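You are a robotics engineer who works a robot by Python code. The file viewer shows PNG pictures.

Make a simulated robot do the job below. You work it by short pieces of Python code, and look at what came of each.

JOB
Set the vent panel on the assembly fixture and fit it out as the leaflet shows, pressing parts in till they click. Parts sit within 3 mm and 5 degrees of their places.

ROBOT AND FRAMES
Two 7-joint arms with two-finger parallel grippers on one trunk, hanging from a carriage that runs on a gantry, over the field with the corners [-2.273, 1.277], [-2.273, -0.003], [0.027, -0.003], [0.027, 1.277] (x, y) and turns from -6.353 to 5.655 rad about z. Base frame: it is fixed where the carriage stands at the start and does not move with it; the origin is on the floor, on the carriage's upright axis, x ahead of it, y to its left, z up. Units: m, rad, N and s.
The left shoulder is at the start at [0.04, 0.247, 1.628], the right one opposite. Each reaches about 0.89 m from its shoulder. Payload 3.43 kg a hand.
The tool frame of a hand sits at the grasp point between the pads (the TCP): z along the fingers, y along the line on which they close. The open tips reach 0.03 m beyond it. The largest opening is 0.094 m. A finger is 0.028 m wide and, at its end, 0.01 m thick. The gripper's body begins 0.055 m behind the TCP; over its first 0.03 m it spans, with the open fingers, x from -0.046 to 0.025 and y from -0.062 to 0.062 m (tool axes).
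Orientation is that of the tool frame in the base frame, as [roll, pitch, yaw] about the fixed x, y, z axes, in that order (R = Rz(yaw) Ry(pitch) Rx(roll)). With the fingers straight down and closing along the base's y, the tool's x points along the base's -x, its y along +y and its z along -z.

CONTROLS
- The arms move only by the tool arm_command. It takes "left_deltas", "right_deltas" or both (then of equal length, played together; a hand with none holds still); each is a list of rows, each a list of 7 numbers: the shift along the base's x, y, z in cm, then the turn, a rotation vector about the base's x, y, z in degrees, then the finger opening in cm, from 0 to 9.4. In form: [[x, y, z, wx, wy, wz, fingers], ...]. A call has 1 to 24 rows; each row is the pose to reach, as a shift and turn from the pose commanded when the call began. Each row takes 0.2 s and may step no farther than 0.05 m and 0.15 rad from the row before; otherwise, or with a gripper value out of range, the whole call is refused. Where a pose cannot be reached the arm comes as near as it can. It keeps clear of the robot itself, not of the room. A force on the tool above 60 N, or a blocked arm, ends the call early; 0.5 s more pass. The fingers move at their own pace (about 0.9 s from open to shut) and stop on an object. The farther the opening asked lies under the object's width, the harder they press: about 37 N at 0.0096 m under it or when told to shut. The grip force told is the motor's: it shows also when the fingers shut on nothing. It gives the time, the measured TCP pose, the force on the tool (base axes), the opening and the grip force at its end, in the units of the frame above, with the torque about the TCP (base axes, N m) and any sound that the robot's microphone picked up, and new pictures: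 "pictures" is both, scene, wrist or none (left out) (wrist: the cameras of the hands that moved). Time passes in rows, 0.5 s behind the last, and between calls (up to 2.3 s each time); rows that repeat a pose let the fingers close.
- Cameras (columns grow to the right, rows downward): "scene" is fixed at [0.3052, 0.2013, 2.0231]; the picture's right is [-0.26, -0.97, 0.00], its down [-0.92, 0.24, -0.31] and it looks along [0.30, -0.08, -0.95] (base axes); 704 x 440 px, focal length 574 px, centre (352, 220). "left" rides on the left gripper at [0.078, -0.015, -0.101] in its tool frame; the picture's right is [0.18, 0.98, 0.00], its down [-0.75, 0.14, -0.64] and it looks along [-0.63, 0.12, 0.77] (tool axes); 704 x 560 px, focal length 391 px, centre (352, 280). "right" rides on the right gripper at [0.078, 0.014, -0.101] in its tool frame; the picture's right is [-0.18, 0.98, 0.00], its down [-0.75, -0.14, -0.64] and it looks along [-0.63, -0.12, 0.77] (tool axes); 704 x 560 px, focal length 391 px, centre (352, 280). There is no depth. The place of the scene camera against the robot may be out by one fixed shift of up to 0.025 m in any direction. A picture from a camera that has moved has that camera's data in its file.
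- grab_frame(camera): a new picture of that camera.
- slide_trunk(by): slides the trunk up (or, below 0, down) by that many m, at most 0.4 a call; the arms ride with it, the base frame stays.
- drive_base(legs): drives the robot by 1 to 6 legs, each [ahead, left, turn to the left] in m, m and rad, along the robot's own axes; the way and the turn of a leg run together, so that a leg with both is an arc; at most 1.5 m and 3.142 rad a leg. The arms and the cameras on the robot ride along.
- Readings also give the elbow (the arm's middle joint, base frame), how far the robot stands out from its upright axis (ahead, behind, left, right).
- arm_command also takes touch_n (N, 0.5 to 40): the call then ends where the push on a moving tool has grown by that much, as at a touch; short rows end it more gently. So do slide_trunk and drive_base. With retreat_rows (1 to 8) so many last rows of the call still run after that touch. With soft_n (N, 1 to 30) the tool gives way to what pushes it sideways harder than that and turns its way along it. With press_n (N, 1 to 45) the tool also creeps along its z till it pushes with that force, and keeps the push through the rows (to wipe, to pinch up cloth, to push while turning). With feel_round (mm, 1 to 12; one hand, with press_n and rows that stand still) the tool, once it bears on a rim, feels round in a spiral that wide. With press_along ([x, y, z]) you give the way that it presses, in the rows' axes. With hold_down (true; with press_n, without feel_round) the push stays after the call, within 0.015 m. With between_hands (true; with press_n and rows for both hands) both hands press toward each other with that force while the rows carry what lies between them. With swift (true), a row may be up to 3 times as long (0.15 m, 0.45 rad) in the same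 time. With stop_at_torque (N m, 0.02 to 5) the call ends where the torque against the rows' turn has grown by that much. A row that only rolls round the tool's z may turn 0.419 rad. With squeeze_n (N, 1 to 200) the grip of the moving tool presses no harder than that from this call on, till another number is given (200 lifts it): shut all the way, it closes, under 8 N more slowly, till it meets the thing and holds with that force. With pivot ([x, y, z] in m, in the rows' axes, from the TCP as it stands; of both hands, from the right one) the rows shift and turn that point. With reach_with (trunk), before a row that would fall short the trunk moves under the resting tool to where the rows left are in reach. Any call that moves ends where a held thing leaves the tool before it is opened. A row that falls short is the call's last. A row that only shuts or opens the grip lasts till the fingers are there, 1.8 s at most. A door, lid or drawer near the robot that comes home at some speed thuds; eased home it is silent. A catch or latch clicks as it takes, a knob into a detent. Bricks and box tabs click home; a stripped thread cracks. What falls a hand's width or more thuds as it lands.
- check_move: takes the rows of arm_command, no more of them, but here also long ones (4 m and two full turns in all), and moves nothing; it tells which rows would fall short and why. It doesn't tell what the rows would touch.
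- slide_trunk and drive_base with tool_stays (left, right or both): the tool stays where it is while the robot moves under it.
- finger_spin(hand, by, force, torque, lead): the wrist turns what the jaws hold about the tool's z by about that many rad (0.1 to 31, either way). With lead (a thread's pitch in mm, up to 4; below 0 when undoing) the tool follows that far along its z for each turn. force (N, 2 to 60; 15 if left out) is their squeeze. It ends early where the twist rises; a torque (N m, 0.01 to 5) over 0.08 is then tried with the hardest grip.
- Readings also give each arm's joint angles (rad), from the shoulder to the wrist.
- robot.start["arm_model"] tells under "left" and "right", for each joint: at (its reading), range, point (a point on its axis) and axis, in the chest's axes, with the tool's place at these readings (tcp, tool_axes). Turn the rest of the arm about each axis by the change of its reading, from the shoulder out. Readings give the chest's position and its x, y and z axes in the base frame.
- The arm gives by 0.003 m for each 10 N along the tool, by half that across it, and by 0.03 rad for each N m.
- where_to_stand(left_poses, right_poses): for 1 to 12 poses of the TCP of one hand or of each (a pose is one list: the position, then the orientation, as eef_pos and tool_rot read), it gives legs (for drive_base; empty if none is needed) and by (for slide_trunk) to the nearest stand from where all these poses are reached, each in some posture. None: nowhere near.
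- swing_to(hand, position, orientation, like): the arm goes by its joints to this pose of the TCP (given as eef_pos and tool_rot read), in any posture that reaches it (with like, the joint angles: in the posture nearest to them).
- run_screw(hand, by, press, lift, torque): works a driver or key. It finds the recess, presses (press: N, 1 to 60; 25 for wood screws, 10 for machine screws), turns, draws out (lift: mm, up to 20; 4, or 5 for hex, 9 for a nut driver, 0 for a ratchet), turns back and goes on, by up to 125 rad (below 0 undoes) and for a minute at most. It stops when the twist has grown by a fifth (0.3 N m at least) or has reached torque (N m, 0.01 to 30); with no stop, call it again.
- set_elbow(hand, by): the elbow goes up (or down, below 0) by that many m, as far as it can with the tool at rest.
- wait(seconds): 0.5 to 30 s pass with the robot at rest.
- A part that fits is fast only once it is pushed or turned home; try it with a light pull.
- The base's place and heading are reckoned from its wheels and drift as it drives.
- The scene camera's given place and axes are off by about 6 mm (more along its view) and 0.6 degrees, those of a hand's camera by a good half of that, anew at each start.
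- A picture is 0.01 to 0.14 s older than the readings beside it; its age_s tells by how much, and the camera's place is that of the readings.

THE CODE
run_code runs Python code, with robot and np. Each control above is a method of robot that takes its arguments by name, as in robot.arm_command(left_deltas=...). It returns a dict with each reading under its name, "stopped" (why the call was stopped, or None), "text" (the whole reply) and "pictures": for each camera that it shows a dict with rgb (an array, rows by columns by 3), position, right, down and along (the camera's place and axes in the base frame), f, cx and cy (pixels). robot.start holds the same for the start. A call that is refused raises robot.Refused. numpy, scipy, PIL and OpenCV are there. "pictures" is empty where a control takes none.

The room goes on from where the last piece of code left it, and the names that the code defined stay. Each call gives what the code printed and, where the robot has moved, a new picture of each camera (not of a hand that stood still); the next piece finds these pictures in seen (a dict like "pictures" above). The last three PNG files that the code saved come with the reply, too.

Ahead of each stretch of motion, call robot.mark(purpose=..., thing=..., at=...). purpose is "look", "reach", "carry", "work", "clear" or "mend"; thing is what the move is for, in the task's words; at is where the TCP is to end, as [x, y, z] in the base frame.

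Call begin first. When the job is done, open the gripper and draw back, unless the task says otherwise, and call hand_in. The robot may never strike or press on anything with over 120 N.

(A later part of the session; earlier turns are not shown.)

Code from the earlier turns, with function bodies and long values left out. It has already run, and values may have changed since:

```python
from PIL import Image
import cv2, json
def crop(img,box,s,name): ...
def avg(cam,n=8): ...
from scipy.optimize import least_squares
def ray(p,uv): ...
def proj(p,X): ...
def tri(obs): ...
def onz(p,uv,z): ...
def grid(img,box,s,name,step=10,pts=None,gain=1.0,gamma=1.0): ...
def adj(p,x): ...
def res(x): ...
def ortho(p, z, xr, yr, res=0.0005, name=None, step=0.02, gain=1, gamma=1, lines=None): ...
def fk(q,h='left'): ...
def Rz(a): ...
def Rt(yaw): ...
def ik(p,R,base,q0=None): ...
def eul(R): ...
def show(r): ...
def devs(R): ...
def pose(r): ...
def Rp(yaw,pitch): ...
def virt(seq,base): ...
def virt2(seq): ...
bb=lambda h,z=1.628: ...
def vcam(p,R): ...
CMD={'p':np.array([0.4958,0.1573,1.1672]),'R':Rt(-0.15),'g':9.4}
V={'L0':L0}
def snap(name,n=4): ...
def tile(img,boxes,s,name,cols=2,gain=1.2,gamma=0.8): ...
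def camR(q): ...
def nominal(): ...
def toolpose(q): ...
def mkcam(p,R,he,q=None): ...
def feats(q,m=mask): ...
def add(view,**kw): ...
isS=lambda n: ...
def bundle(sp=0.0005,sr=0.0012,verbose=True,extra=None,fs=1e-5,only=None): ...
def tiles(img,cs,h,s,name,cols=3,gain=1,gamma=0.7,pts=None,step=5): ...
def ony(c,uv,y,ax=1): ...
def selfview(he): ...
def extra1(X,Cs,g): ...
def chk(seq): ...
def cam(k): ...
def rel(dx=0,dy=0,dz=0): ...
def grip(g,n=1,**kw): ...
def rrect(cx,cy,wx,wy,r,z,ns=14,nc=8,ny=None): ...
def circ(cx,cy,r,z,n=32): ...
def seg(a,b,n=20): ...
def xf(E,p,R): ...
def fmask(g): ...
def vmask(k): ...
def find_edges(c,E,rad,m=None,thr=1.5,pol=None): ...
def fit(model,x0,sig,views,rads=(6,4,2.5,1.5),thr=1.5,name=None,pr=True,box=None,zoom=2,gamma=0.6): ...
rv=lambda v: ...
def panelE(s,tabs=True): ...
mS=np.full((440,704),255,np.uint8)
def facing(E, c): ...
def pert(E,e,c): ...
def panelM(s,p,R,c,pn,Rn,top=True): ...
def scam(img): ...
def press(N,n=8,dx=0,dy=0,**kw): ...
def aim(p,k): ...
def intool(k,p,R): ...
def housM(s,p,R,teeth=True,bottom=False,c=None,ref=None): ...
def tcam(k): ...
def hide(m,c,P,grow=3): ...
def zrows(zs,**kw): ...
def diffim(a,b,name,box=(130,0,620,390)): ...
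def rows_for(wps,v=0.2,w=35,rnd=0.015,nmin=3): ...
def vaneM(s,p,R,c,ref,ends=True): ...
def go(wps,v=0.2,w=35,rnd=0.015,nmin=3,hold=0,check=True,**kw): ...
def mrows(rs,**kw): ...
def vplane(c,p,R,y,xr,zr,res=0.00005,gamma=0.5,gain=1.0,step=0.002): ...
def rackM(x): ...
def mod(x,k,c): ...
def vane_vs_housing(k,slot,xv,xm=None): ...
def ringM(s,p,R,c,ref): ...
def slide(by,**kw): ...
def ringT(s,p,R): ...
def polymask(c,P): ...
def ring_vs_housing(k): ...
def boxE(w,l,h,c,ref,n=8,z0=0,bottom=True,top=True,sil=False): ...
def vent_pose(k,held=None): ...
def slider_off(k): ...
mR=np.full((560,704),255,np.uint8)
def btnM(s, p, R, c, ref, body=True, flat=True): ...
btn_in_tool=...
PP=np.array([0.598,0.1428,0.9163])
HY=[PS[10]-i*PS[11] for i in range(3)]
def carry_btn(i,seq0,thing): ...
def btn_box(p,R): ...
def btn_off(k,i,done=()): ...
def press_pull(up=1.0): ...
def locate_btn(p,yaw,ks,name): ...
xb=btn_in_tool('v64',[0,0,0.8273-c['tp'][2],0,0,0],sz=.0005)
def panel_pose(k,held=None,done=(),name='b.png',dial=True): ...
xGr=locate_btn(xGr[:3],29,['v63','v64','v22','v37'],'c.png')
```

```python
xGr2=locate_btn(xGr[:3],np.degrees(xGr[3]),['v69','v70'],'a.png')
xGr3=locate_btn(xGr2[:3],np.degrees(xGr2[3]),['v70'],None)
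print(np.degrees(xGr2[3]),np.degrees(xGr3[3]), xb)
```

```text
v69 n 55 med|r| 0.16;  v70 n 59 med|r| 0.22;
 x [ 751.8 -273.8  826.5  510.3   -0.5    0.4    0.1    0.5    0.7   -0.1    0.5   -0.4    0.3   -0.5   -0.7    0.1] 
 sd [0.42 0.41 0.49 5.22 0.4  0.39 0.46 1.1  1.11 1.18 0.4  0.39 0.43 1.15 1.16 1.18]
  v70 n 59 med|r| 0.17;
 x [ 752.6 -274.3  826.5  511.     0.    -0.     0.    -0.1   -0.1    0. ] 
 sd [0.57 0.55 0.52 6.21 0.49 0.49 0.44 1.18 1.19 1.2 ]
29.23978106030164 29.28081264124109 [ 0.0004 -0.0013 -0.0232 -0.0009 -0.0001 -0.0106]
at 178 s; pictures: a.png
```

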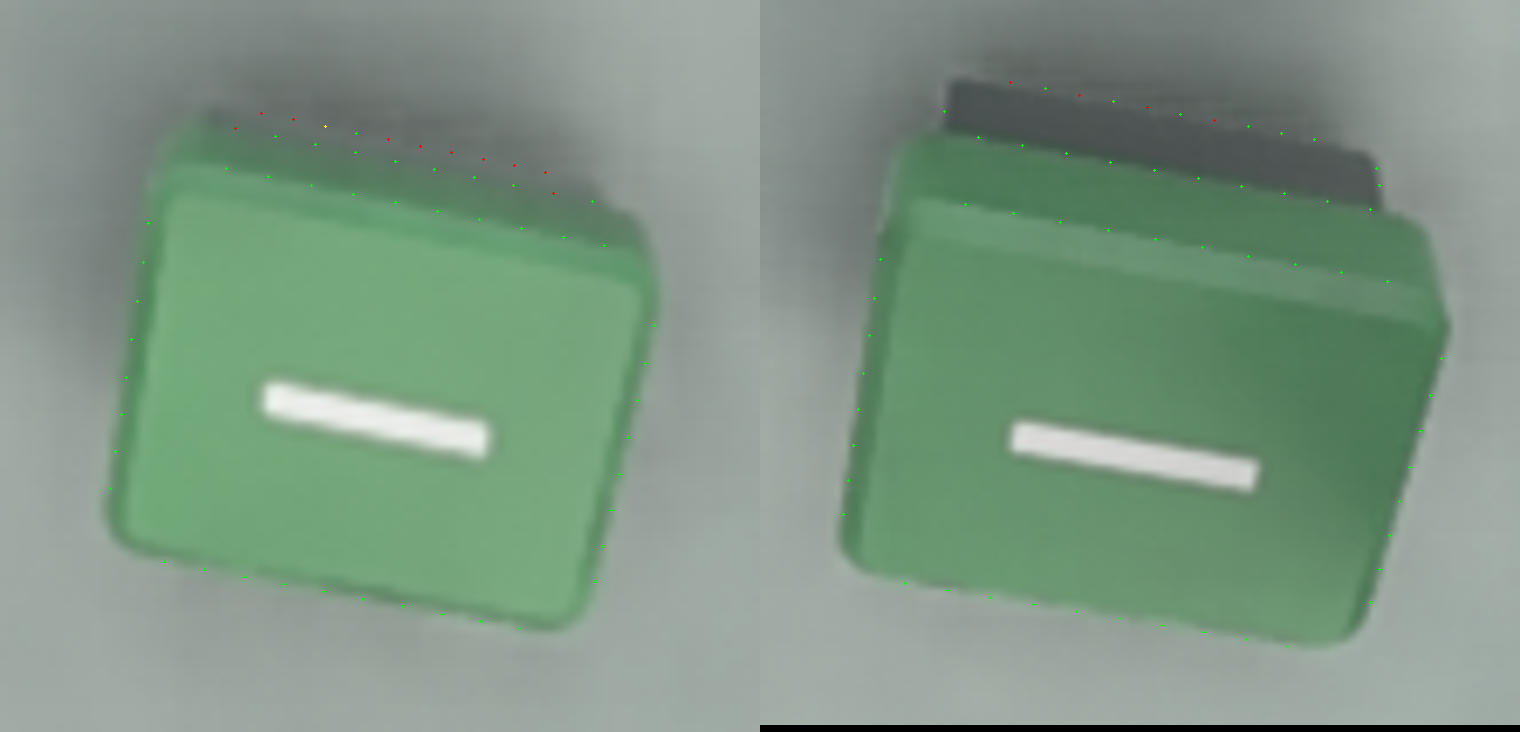

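```python
CMD['p']=np.array([0.7519,-0.2734,0.875])
go([(np.array([0.7523,-0.2738,0.8493]),None,None)],v=0.07,rnd=0)
r=grip(0)
snap('v71')
xb=btn_in_tool('v71',[0,0,0.8265-r['left_eef_pos'][2],0,0,0])
```

```text
time_s: 179.1 | left_eef_pos: [0.7511, -0.2742, 0.8491] | left_force: [0.1, 0.5, -0.3] | left_wrist_torque: [0.0, -0.01, 0.02] | left_grip_width: 0.0458 | left_gripper_force: 0.0 | left_joint angles: [0.714, 0.293, 0.351, 0.66, 0.129, -1.422, -0.559] | left joints allow a turn about the tool's z of: [3.316, -4.189] | robot x, y, heading: [0.0224, 0.0039, -1.083] | chest position: [0.0225, 0.0032, 1.3475]
   rot dev (deg, about base x,y / yaw): [  0.03   0.06 -60.82]
   cmd [ 0.7523 -0.2738  0.8493] meas-cmd mm [-1.2 -0.4 -0.2]
time_s: 180.2 | left_eef_pos: [0.7513, -0.2743, 0.8494] | left_force: [0.0, 0.4, 0.9] | left_mean force: [-0.15, -0.02, 0.3] | left_wrist_torque: [-0.05, 0.02, 0.0] | left_grip_width: 0.0329 | left_gripper_force: 36.7 | left_joint angles: [0.714, 0.293, 0.351, 0.66, 0.129, -1.422, -0.559] | left joints allow a turn about the tool's z of: [3.316, -4.189] | robot x, y, heading: [0.0224, 0.0039, -1.083] | chest position: [0.0225, 0.0032, 1.3475]
   rot dev (deg, about base x,y / yaw): [  0.03   0.06 -60.82]
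  v71 n 55 med|r| 0.25;
 x [  0.8  -1.1 -23.4  -0.6  -0.3  -7.8] 
 sd [0.16 0.26 0.44 3.33 3.83 6.68]
at 180 s; pictures: scene, left, a.png
```

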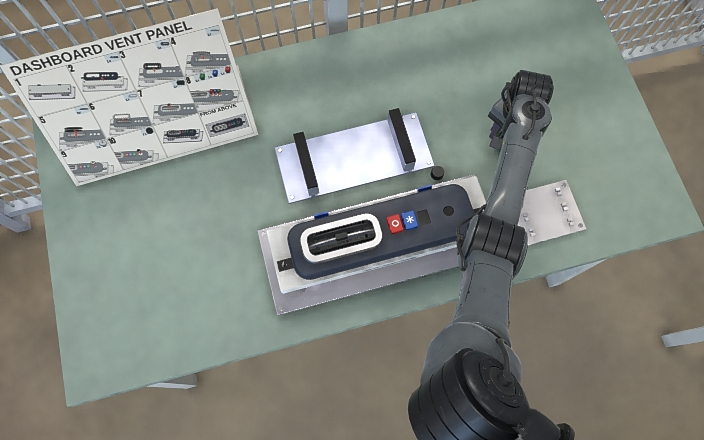

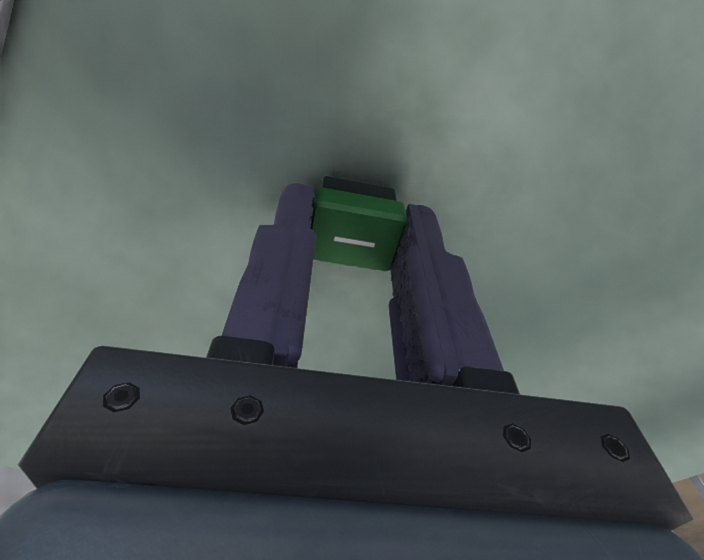

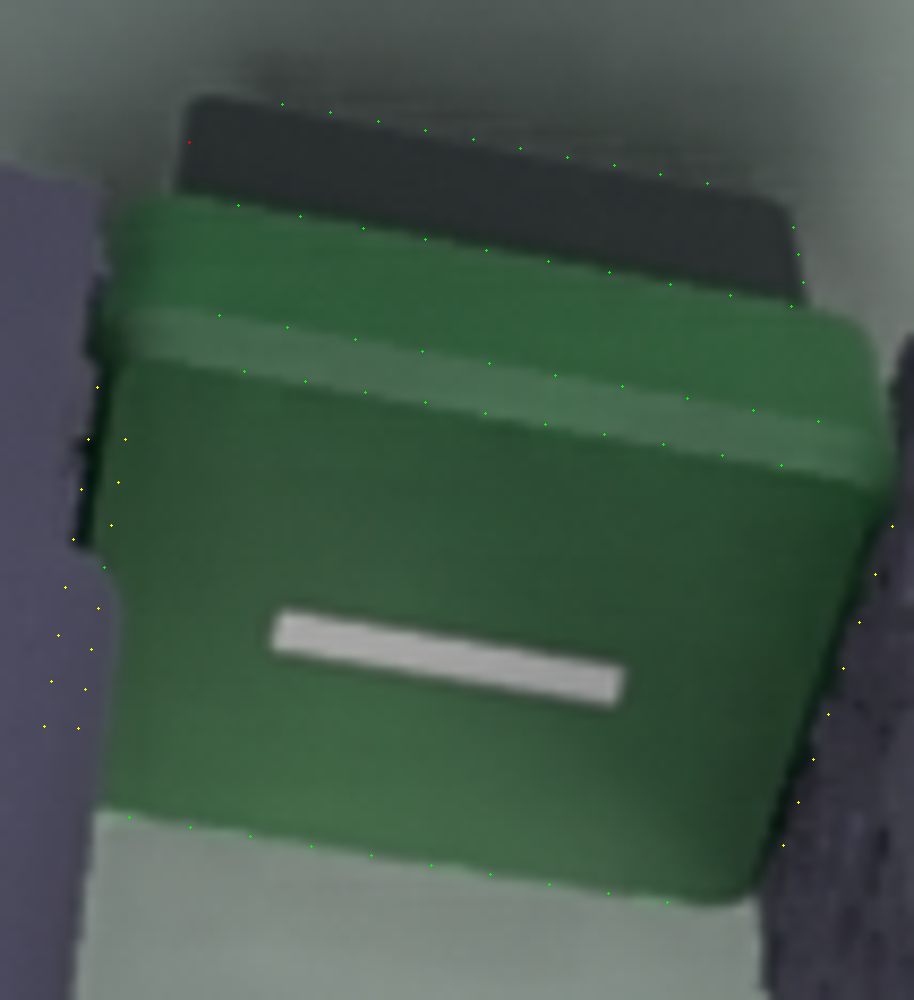

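```python
for up in (0.10,0.09,0.08,0.07):
    print(up,'knob',chk([(np.array([0.718,-0.113,0.90-up]),Rt(-90)),(np.array([0.718,-0.113,0.836-up]),Rt(-90))])[:200])
    print(up,'knob0',chk([(np.array([0.718,-0.113,0.90-up]),Rt(0)),(np.array([0.718,-0.113,0.836-up]),Rt(0))])[:200])
    print(up,'knob180',chk([(np.array([0.718,-0.113,0.90-up]),Rt(-179)),(np.array([0.718,-0.113,0.836-up]),Rt(-179))])[:200])
    print(up,'dial',chk([(np.array([0.57,-0.208,0.95-up]),Rt(-90)),(np.array([0.57,-0.208,0.84-up]),Rt(-90))])[:200])
    print(up,'place',chk([(np.array([0.598,-0.03,0.995-up]),Rt(-90)),(np.array([0.598,-0.08,1.0-up]),Rt(-90))])[:200])
```

```text
0.1 knob every row is in reach
0.1 knob0 every row is in reach
0.1 knob180 every row is in reach
0.1 dial every row is in reach
0.1 place every row is in reach
0.09 knob every row is in reach
0.09 knob0 every row is in reach
0.09 knob180 every row is in reach
0.09 dial every row is in reach
0.09 place every row is in reach
0.08 knob every row is in reach
0.08 knob0 every row is in reach
0.08 knob180 every row is in reach
0.08 dial every row is in reach
0.08 place every row is in reach
0.07 knob every row is in reach
0.07 knob0 every row is in reach
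0.07 knob180 every row is in reach
0.07 dial every row is in reach
0.07 place every row is in reach
at 180 s; pictures: scene
```

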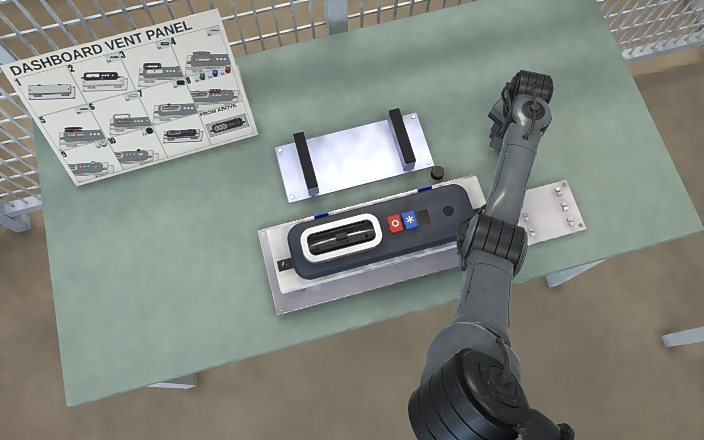

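```python
tgt=PP+[0,HY[2],0]-[0,xb[1],0]
robot.mark(purpose='carry',thing='green button',at=[tgt[0],tgt[1],PP[2]+0.0115-xb[2]])
slide(0.085)
r=carry_btn(2,[((0.70,-0.20,0.985),Rt(-72)),((0.62,-0.07,0.992),Rt(-87))],'green button')
snap('v72')
xb=btn_in_tool('v72',list(xb),name=None,sz=.0003)
d=btn_off('v72',2,(0,1))
```

```text
time_s: 181.8 | left_eef_pos: [0.7514, -0.2732, 0.9343] | left_force: [0.5, -0.4, -1.2] | left_wrist_torque: [-0.01, 0.0, 0.04] | left_grip_width: 0.0329 | left_gripper_force: 37.5 | left_joint angles: [0.712, 0.293, 0.353, 0.66, 0.129, -1.422, -0.559] | robot x, y, heading: [0.0224, 0.0039, -1.083] | chest position: [0.0222, 0.0028, 1.4336]
   rot dev (deg, about base x,y / yaw): [  0.03   0.06 -60.82]
   cmd [ 0.7523 -0.2738  0.9354] [-0.9  0.6 -1.1]
every row is in reach
time_s: 184.6 | left_eef_pos: [0.5957, -0.0265, 0.9713] | left_force: [0.2, 0.1, -0.5] | left_wrist_torque: [0.01, -0.03, 0.02] | left_grip_width: 0.0329 | left_gripper_force: 36.9 | left_joint angles: [-0.045, -0.093, 0.815, 1.944, -0.12, -1.843, -1.192] | left joints allow a turn about the tool's z of: [2.269, -0.524] | robot x, y, heading: [0.0224, 0.0039, -1.083] | chest position: [0.0223, 0.0027, 1.4336]
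   rot dev (deg, about base x,y / yaw): [  0.06  -0.32 -90.22]
   cmd [ 0.598  -0.0273  0.9737] meas-cmd mm [-2.3  0.8 -2.4]
  v72 n 59 med|r| 0.43;
 x [  0.6  -1.1 -23.5   1.1  -1.2  -5.9] 
 sd [0.19 0.16 0.29 3.4  3.96 7.09]
  v72 n 198 med|r| 0.37;
 x [597.6 143.  916.4   4.3  -0.7  -0.6] 
 sd [0.14 0.06 0.25 1.15 1.53 0.97]
button bottom minus hole mm [-0.61  0.61  3.42] [-0.1  -0.35 -0.46]
at 185 s; pictures: scene, right, left, b.png
```

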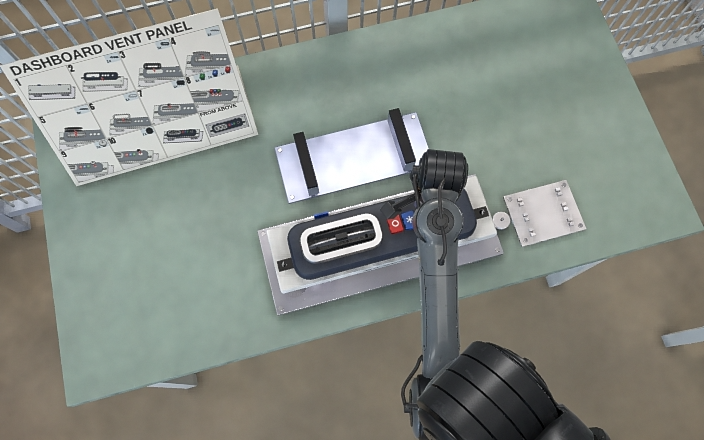

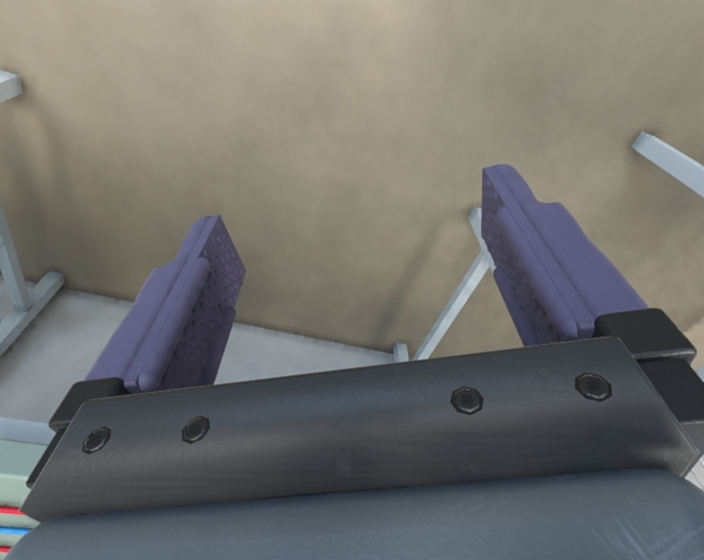

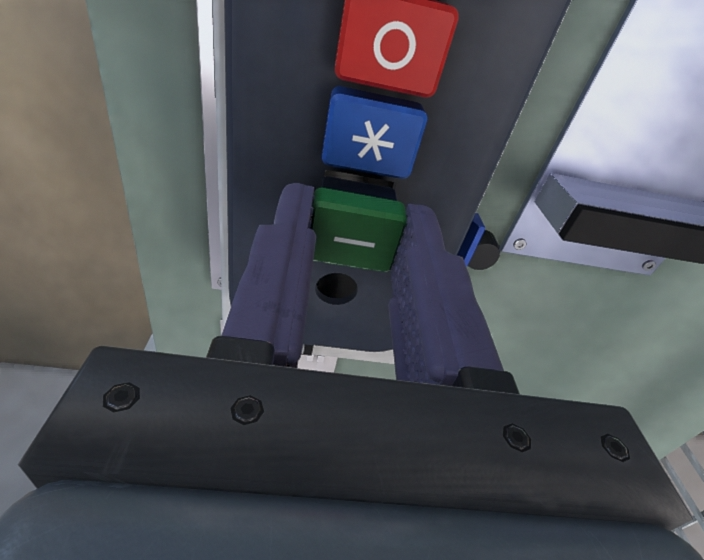

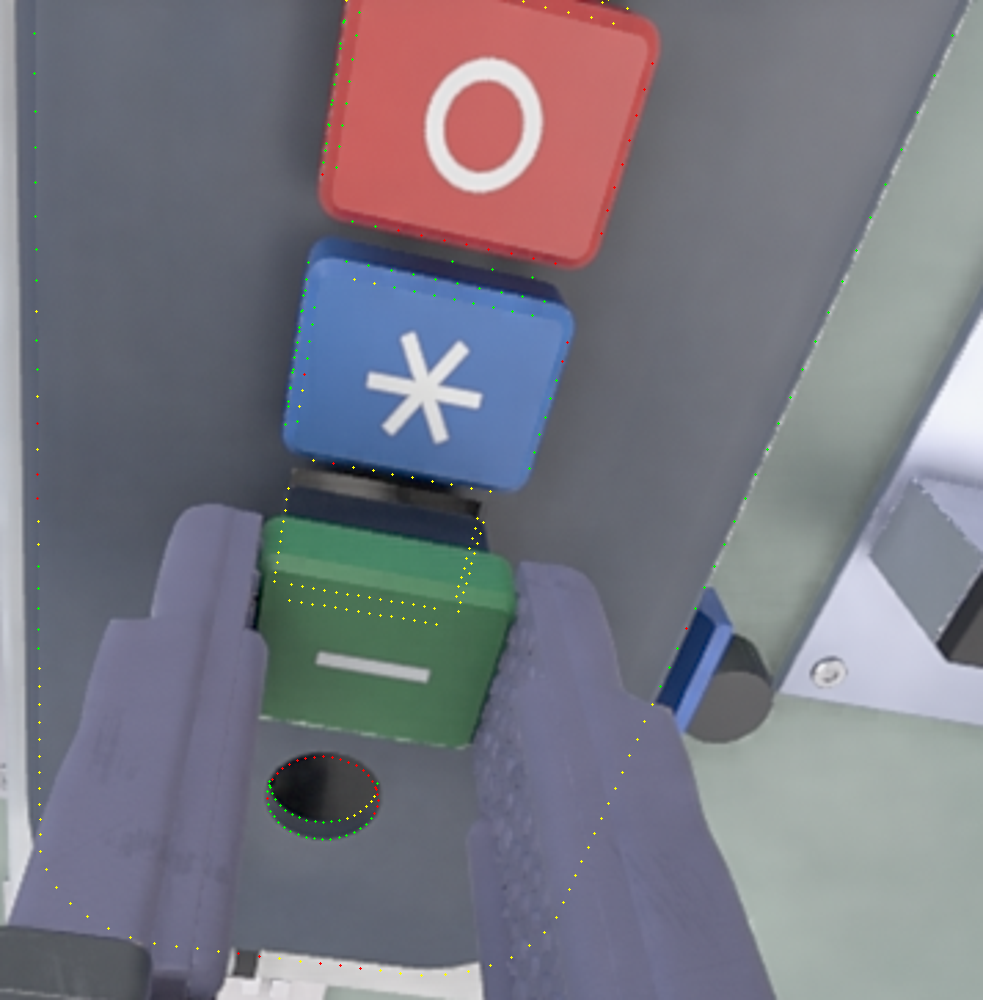

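```python
robot.mark(purpose='work',thing='green button',at=list(rel(0.5,-0.5,-22)))
r=go([(rel(0.5,-0.5,-1.8),None,None),(rel(0.5,-0.5,-23.5),None,None)],v=0.016,rnd=0,touch_n=6)
print(r['stopped'], [l for l in r['text'].split('\n') if 'heard' in l])
snap('v73');d=btn_off('v73',2,(0,1))
```

```text
time_s: 186.8 | left_eef_pos: [0.5987, -0.0269, 0.95] | left_force: [-0.6, -0.2, 3.4] | left_wrist_torque: [0.04, 0.03, 0.01] | left_grip_width: 0.0329 | left_gripper_force: 36.5 | left_joint angles: [-0.054, -0.091, 0.812, 1.89, -0.122, -1.785, -1.183] | left joints allow a turn about the tool's z of: [2.443, -0.698] | robot x, y, heading: [0.0224, 0.0039, -1.083] | chest position: [0.0223, 0.0027, 1.4337]
   rot dev (deg, about base x,y / yaw): [  0.06  -0.32 -90.22]
   cmd [ 0.5985 -0.0278  0.9502] meas-cmd mm [ 0.2  0.9 -0.2]
None []
  v73 n 169 med|r| 0.31;
 x [598.1 143.  915.8   3.6  -0.    0.2] 
 sd [0.12 0.06 0.2  0.97 1.36 0.89]
button bottom minus hole mm [  0.88  -0.29 -17.53] [-0.09 -0.36 -0.5 ]
at 187 s; pictures: scene, left, b.png
```

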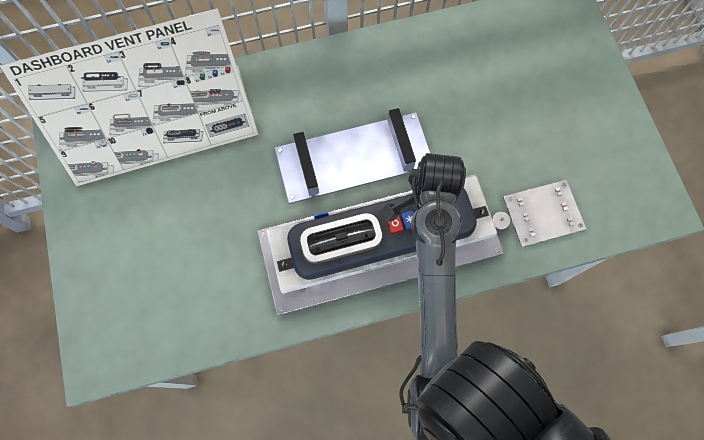

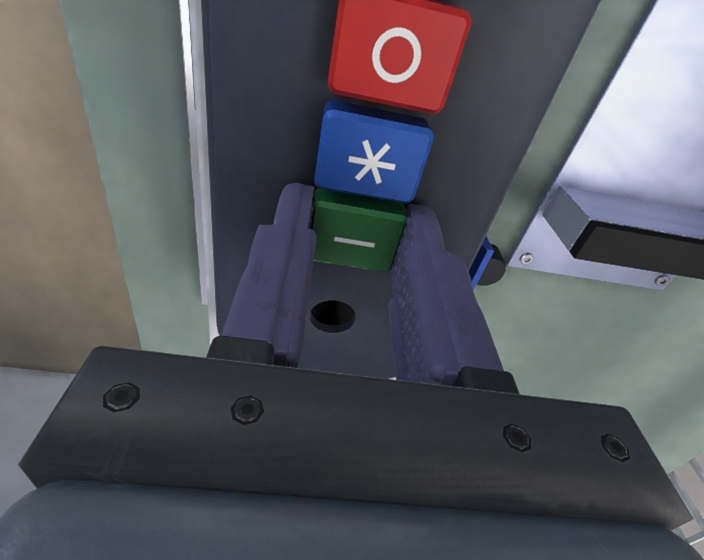

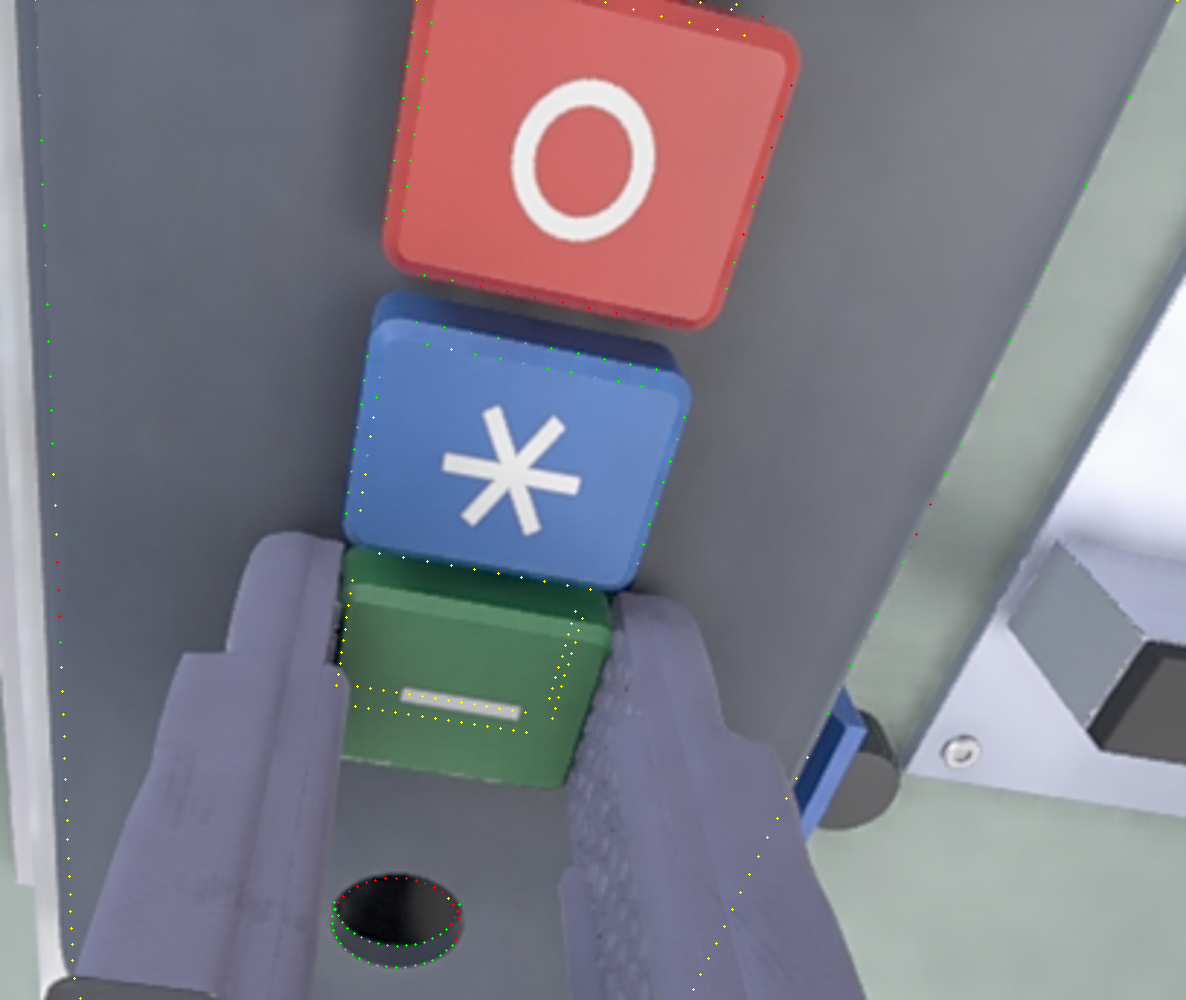

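```python
print('snap' in r['text'])
r=press_pull(1.6)
print('snap' in r['text'])
snap('v74');d=btn_off('v74',2,(0,1))
```

```text
False
time_s: 188.1 | left_eef_pos: [0.5972, -0.0274, 0.9498] | left_force: [0.6, -0.4, -1.9] | left_mean force: [0.12, -0.92, -1.42] | left_wrist_torque: [-0.06, 0.1, -0.04] | left_grip_width: 0.0329 | left_gripper_force: 37.0 | left_joint angles: [-0.052, -0.091, 0.815, 1.888, -0.122, -1.787, -1.189] | left joints allow a turn about the tool's z of: [2.443, -0.698] | robot x, y, heading: [0.0224, 0.0039, -1.083] | chest position: [0.0222, 0.0026, 1.4336] | heard: snap
   rot dev (deg, about base x,y / yaw): [ -0.06  -0.09 -90.1 ]
   cmd [ 0.5985 -0.0278  0.9518]
True
  v74 n 169 med|r| 0.34;
 x [598.1 143.7 916.9   3.4  -1.4   0.4] 
 sd [0.12 0.06 0.22 0.99 1.41 0.88]
button bottom minus hole mm [  0.47  -0.63 -18.63] [-0.16 -0.06 -0.51]
at 188 s; pictures: scene, b.png
```

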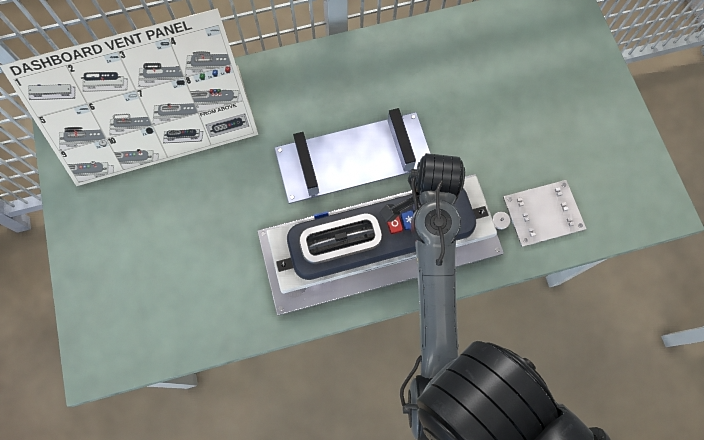

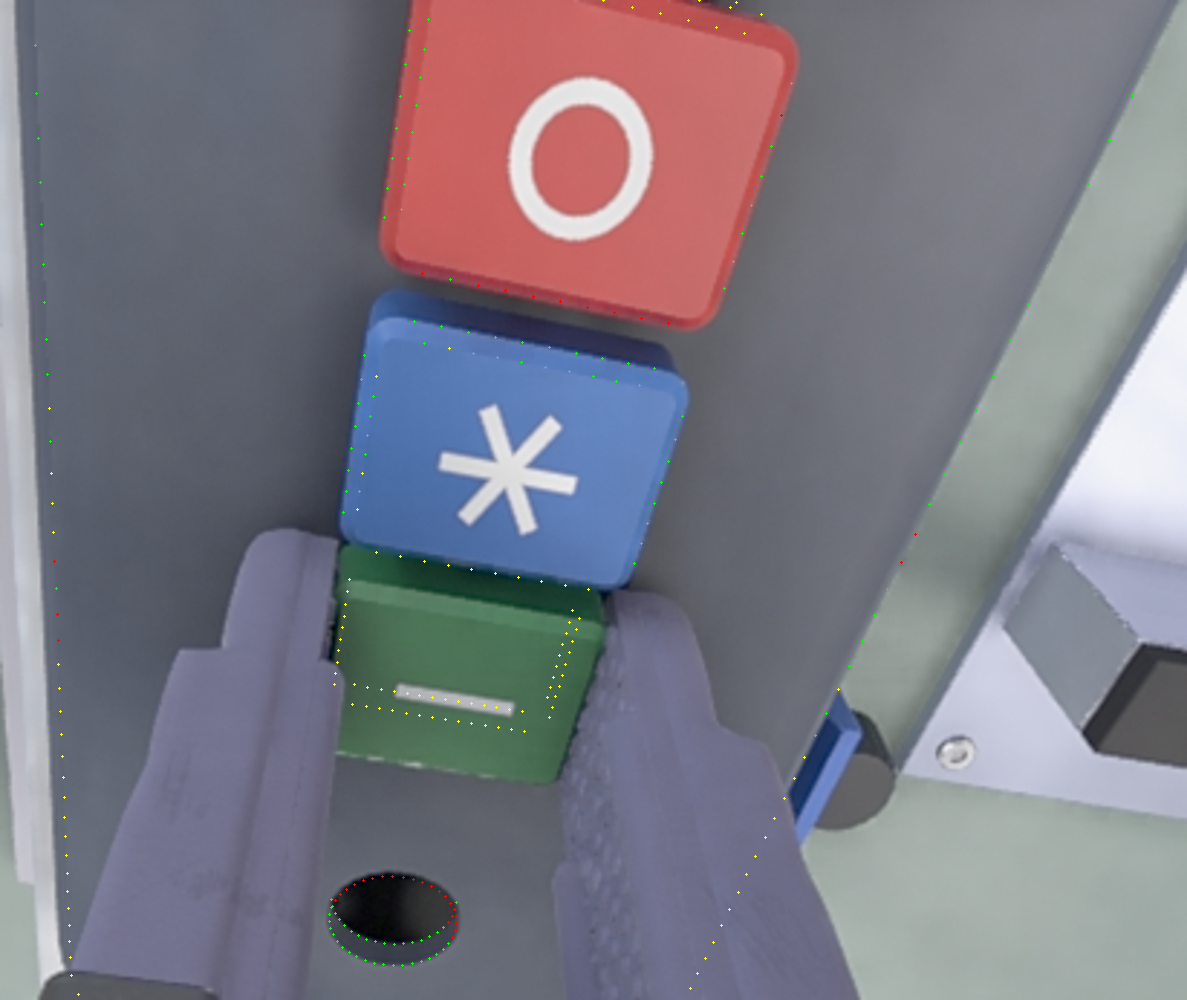

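```python
def around(k,p,rad_m,size=480,gamma=0.8):
    c=cam(k);uv=proj(c,np.array([p]))[0];dist=(np.array(p)-c['position'])@c['along'];h=rad_m*c['f']/dist
    a=(255*(np.clip(c['rgb'],0,255)/255)**gamma).astype(np.uint8)
    I=Image.fromarray(a).transform((size,size),Image.EXTENT,(uv[0]-h,uv[1]-h,uv[0]+h,uv[1]+h),Image.BICUBIC)
    I=np.array(I);cv2.putText(I,k+' %.0f'%(dist*1000),(5,20),0,0.6,(255,0,0),2);return I
def vis_in(p):
    out=[]
    for k in list(V)+['S','R0','L0']:
        try:c=cam(k)
        except Exception: continue
        dist=(np.array(p)-c['position'])@c['along']
        if dist<0.05: continue
        uv=proj(c,np.array([p]))[0]
        if 5<uv[0]<699 and 5<uv[1]<c['rgb'].shape[0]-5:
            if k in V and vmask(k)[int(uv[1]),int(uv[0])]==0: continue
            out.append((round(dist,3),k))
    return sorted(out)
print(vis_in([0.570,-0.208,0.83]));print(vis_in([0.718,-0.113,0.82]))
```

```text
[(np.float64(0.17), 'v58'), (np.float64(0.439), 'R0'), (np.float64(1.234), 'S')]
[(np.float64(0.124), 'v64'), (np.float64(0.14), 'v63'), (np.float64(0.292), 'v73'), (np.float64(0.292), 'v74'), (np.float64(0.309), 'v72'), (np.float64(0.423), 'v17'), (np.float64(0.496), 'L0'), (np.float64(0.496), 'L0'), (np.float64(0.524), 'v5'), (np.float64(1.278), 'S')]
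at 188 s; pictures: none, as the robot has not moved
```

```python
pd_=[0.570,-0.208,0.82];pk_=[0.718,-0.113,0.81]
A=[around(k,pd_,0.05) for k in ('v58','v57','R0')]
B=[around(k,pk_,0.035) for k in ('v64','v63','v72')]
Image.fromarray(np.vstack([np.hstack(A),np.hstack(B)])).save('a.png')
Image.fromarray(np.hstack([np.clip(cam(k)['rgb'],0,255).astype(np.uint8) for k in ('v57','v58')])).save('b.png')
```

```text
at 188 s; pictures: a.png, b.png
```

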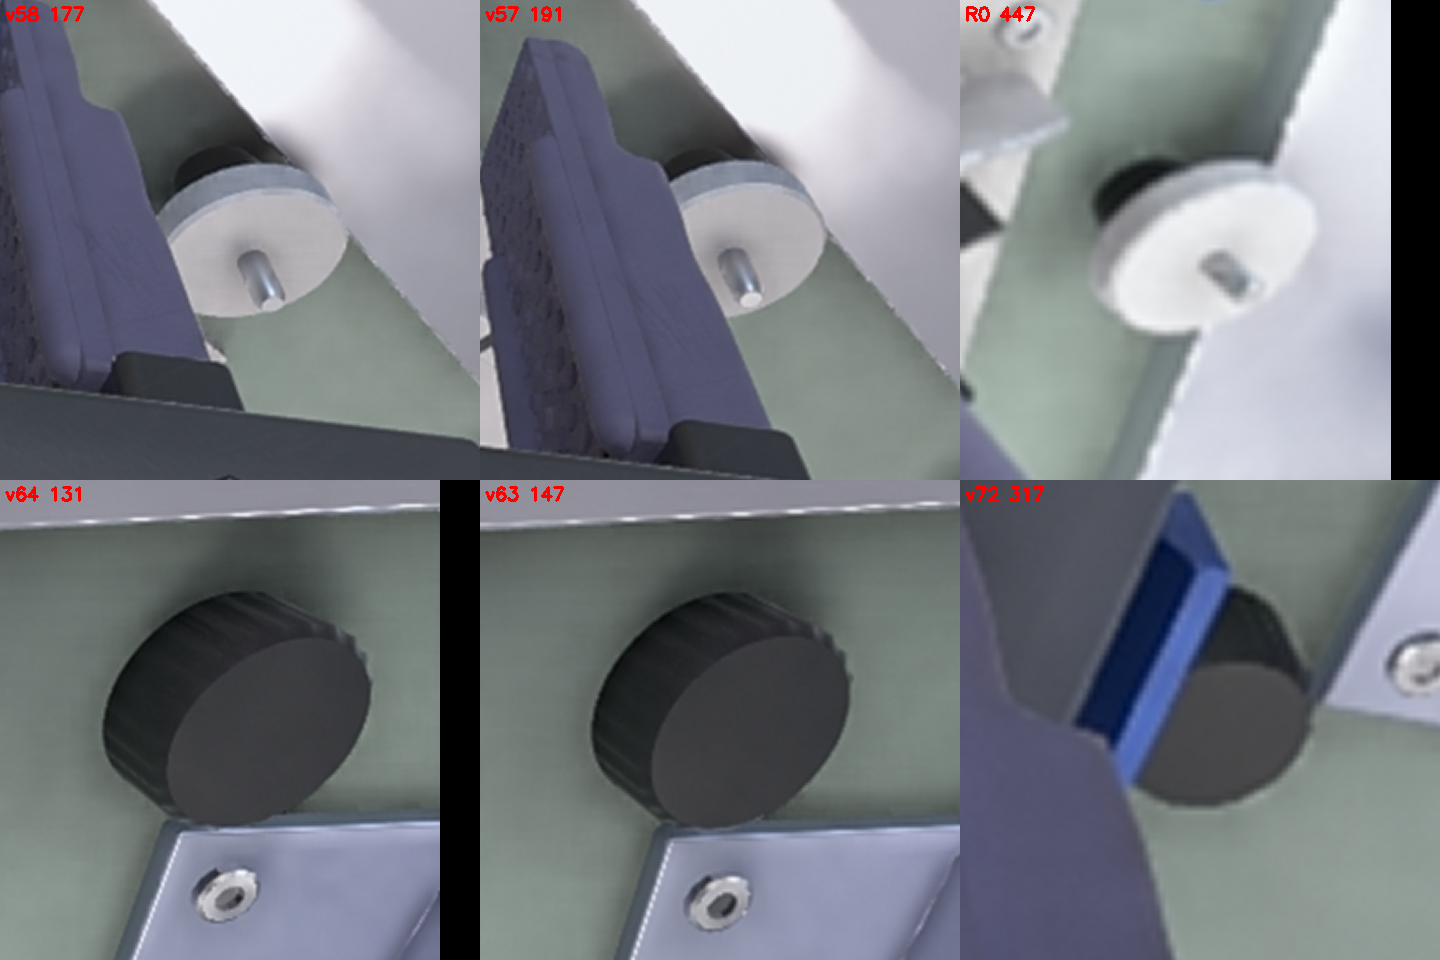

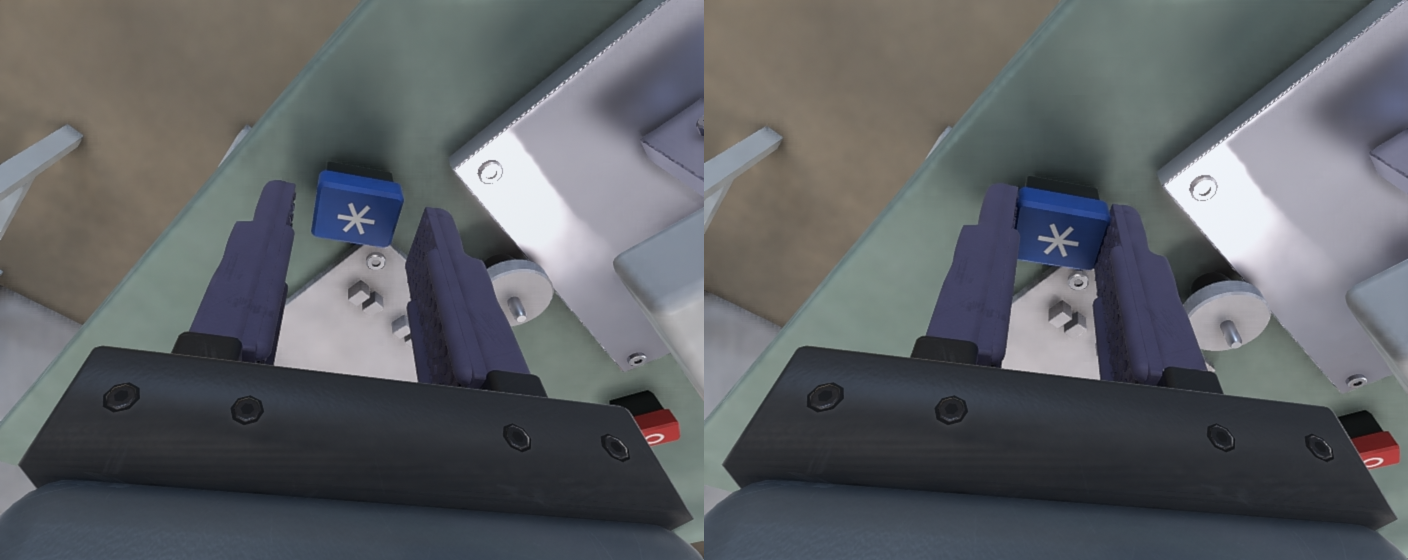

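```python
def cyl_sil(cx,cy,r,z0,z1,cp,n=6):
    d=np.array([cp[0]-cx,cp[1]-cy]);L=np.linalg.norm(d);a=np.arctan2(d[1],d[0]);b=np.arccos(min(r/L,1))
    return np.vstack([seg([cx+r*np.cos(a+s*b),cy+r*np.sin(a+s*b),z0],[cx+r*np.cos(a+s*b),cy+r*np.sin(a+s*b),z1],n) for s in(-1,1)])
def behind_disc(P,cp,r,z):
    t=(z-P[:,2])/(cp[2]-P[:,2]);Q=P[:,:2]+(cp[:2]-P[:,:2])*t[:,None];return (np.linalg.norm(Q,axis=1)<r)&(t>0)
def dialL(s,cp,s0,cp0):
    # local frame: origin at disc top centre; s=[R,t,rs,Ls,rsh,Lsh]
    def build(s,cp):
        R,t,rs,Ls,rh,Lh=s
        return [circ(0,0,R,0,48),circ(0,0,R,-t,48),circ(0,0,rs,-t-Ls,32),cyl_sil(0,0,rs,-t,-t-Ls+0.002,cp,8),cyl_sil(0,0,rh,0.001,Lh-0.002,cp,6),circ(0,0,rh,0,12),circ(0,0,rh*0.7,Lh,10)]
    E0=build(s0,cp0);c0={'position':cp0};R,t=s0[:2]
    nb=lambda E:~behind_disc(E[:,:3],cp0,R+0.0012,-t)&~behind_disc(E[:,:3],cp0,R+0.0012,0)
    keep=[np.ones(48,bool),facing(E0[1],c0),facing(E0[2],c0)&nb(E0[2]),nb(E0[3]),np.ones(12,bool),facing(E0[5],c0),np.ones(10,bool)]
    return np.vstack([E[k] for E,k in zip(build(s,cp),keep)])
def dialM(s,p,R,c,s0,p0):
    return xf(dialL(s,R.T@(c['position']-p),s0,c['position']-p0),p,R)
# rough triangulation of the shaft foot and tip
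def px(k,p,rad_m,xy,size=480):
    c=cam(k);uv=proj(c,np.array([p]))[0];dist=(np.array(p)-c['position'])@c['along'];h=rad_m*c['f']/dist
    return uv-h+np.array(xy)/size*2*h
def tri2(obs):
    s=least_squares(lambda X:np.concatenate([proj(cam(k),X[None])[0]-uv for k,uv in obs]),np.array(pd_));return s.x,s.fun.round(1)
print(tri2([('v58',px('v58',pd_,.05,(253,262))),('v57',px('v57',pd_,.05,(735-480,260))),('R0',px('R0',pd_,.05,(1213-960,264)))]))
print(tri2([('v58',px('v58',pd_,.05,(270,303))),('v57',px('v57',pd_,.05,(750-480,299))),('R0',px('R0',pd_,.05,(1254-960,290)))]))
```

```text
(array([ 0.5722, -0.2078,  0.8249]), array([ 0.5, -0.2, -0.5,  0.3, -0.1, -0.4]))
(array([ 0.5702, -0.2078,  0.8372]), array([ 0.4,  0. , -0.4, -0.1, -0. , -0. ]))
at 188 s; pictures: none, as the robot has not moved
```

```python
def locate_dial(p0,s0,ks,name,ss=(.002,.0015,.001,.003,.001,.002),sp=(.003,.003,.002),rads=(6,4,3,2,1.5)):
    views={k:(cam(k),vmask(k) if k in V else (mS if k=='S' else mR)) for k in ks};p0=np.array(p0);s0=np.array(s0)
    return fit(lambda x,k,c:pert(dialM(x[3:9],x[:3],np.eye(3),c,s0,p0),x[9+6*ks.index(k):15+6*ks.index(k)],c),[*p0,*s0]+[0]*6*len(ks),list(sp)+list(ss)+([.0005]*3+[.0012]*3)*len(ks),views,rads=rads,name=name,gamma=0.9)
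xD=locate_dial([0.5715,-0.2078,0.825],[0.019,0.005,0.010,0.02,0.003,0.013],['v58','v57','R0','S'],None)
xD=locate_dial(xD[:3],xD[3:9],['v58','v57','R0','S'],'a.png')
```

```text
v58 n 75 med|r| 0.16;  v57 n 45 med|r| 0.16;  R0 n 117 med|r| 0.3;  S n 100 med|r| 0.27;
 x [ 571.1 -207.8  824.3   18.9    7.3    9.5   17.1    2.9   12.9   -0.2   -0.     0.1    0.    -0.    -0.    -0.     0.    -0.2   -0.1    0.2    0.     0.1
   -0.     0.1    0.2   -0.7   -0.3    0.     0.    -0.     0.    -0.2    0.1] 
 sd [0.69 0.36 0.67 0.09 0.15 0.24 0.35 0.07 0.18 0.41 0.37 0.41 1.16 1.12 1.17 0.42 0.37 0.42 1.16 1.12 1.16 0.45 0.47 0.46 1.02 0.94 1.06 0.48 0.48 0.5  0.55
 0.66 1.13]
  v58 n 75 med|r| 0.17;  v57 n 44 med|r| 0.17;  R0 n 115 med|r| 0.29;  S n 100 med|r| 0.27;
 x [ 571.2 -207.8  824.2   18.9    7.3    9.5   17.     2.9   12.9   -0.1   -0.     0.1    0.    -0.    -0.    -0.     0.    -0.2   -0.1    0.1    0.     0.1
   -0.     0.1    0.2   -0.7   -0.3    0.    -0.    -0.     0.    -0.1    0. ] 
 sd [0.69 0.36 0.67 0.09 0.15 0.31 0.43 0.07 0.18 0.41 0.37 0.41 1.16 1.12 1.17 0.42 0.37 0.42 1.16 1.12 1.16 0.45 0.47 0.46 1.02 0.94 1.06 0.48 0.48 0.5  0.55
 0.66 1.13]
at 188 s; pictures: a.png
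```

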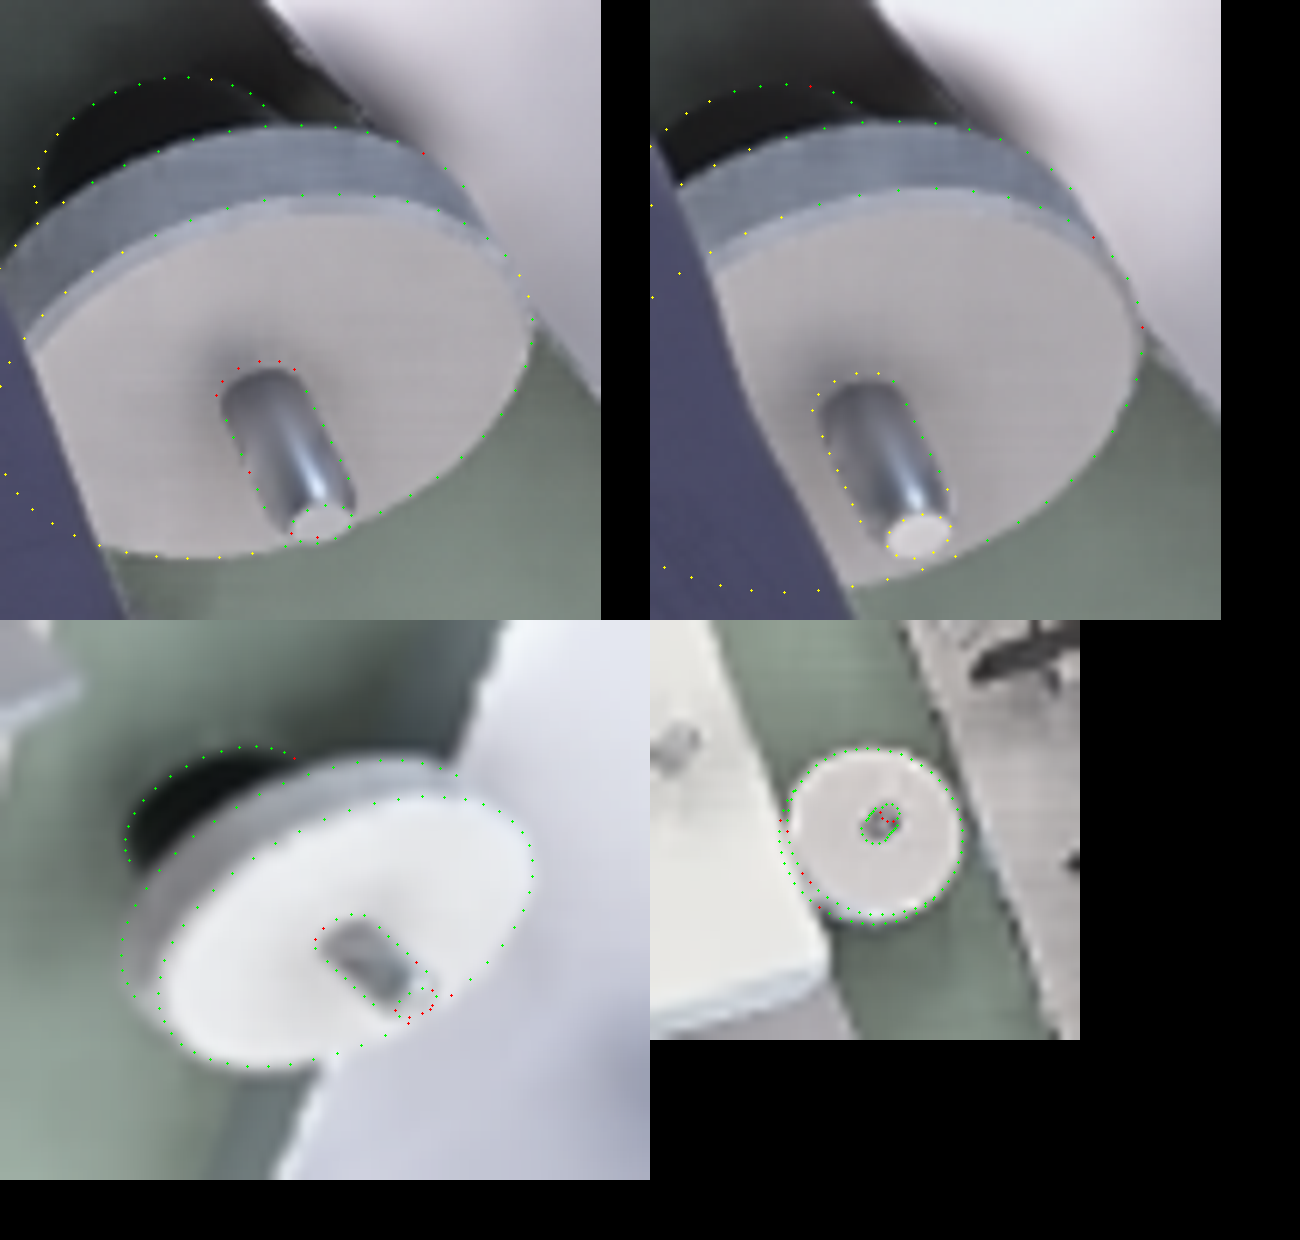

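```python
robot.mark(purpose='clear',thing='green button',at=[0.5985,-0.0278,0.974])
r=show(robot.arm_command(left_deltas=[[0,0,-0.08,0,0,0,0]]));CMD['p']=CMD['p']+[0,0,-0.0008]
grip(5.0)
robot.mark(purpose='reach',thing='dial',at=[0.5712,-0.2078,0.8485])
go([(np.array([0.5985,-0.0278,0.976]),None,None),(np.array([0.572,-0.2078,0.968]),Rt(-90),None),(np.array([0.5715,-0.2078,0.885]),Rt(-90),None)],v=0.16,rnd=0.012)
snap('v75')
```

```text
time_s: 188.4 | left_eef_pos: [0.5972, -0.0274, 0.9498] | left_force: [0.4, -1.2, -2.1] | left_wrist_torque: [-0.05, 0.09, -0.05] | left_grip_width: 0.0329 | left_gripper_force: 37.6 | left_joint angles: [-0.052, -0.091, 0.815, 1.888, -0.122, -1.787, -1.189] | left joints allow a turn about the tool's z of: [2.443, -0.698] | robot x, y, heading: [0.0224, 0.0039, -1.083] | chest position: [0.0222, 0.0027, 1.4336]
   rot dev (deg, about base x,y / yaw): [ -0.06  -0.09 -90.1 ]
time_s: 189.2 | left_eef_pos: [0.5974, -0.0274, 0.95] | left_force: [0.5, -0.3, 0.3] | left_mean force: [0.23, -0.2, -0.66] | left_wrist_torque: [0.01, 0.03, -0.01] | left_grip_width: 0.0496 | left_gripper_force: 0.1 | left_joint angles: [-0.051, -0.091, 0.815, 1.888, -0.122, -1.787, -1.189] | left joints allow a turn about the tool's z of: [2.443, -0.698] | robot x, y, heading: [0.0224, 0.0039, -1.083] | chest position: [0.0223, 0.0027, 1.4337]
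   rot dev (deg, about base x,y / yaw): [ -0.06  -0.09 -90.1 ]
time_s: 192.1 | left_eef_pos: [0.5699, -0.2063, 0.8836] | left_force: [-0.5, -0.1, 0.1] | left_wrist_torque: [0.0, -0.03, 0.0] | left_grip_width: 0.0496 | left_gripper_force: 0.1 | left_joint angles: [0.089, 0.033, 0.349, 1.492, -0.077, -1.587, -0.763] | left joints allow a turn about the tool's z of: [4.014, -6.283] | robot x, y, heading: [0.0224, 0.0039, -1.083] | chest position: [0.0222, 0.0027, 1.4336]
   rot dev (deg, about base x,y / yaw): [  0.06  -0.09 -90.1 ]
   cmd [ 0.5715 -0.2078  0.885 ] meas-cmd mm [-1.6  1.5 -1.4]
at 192 s; pictures: scene, left
```

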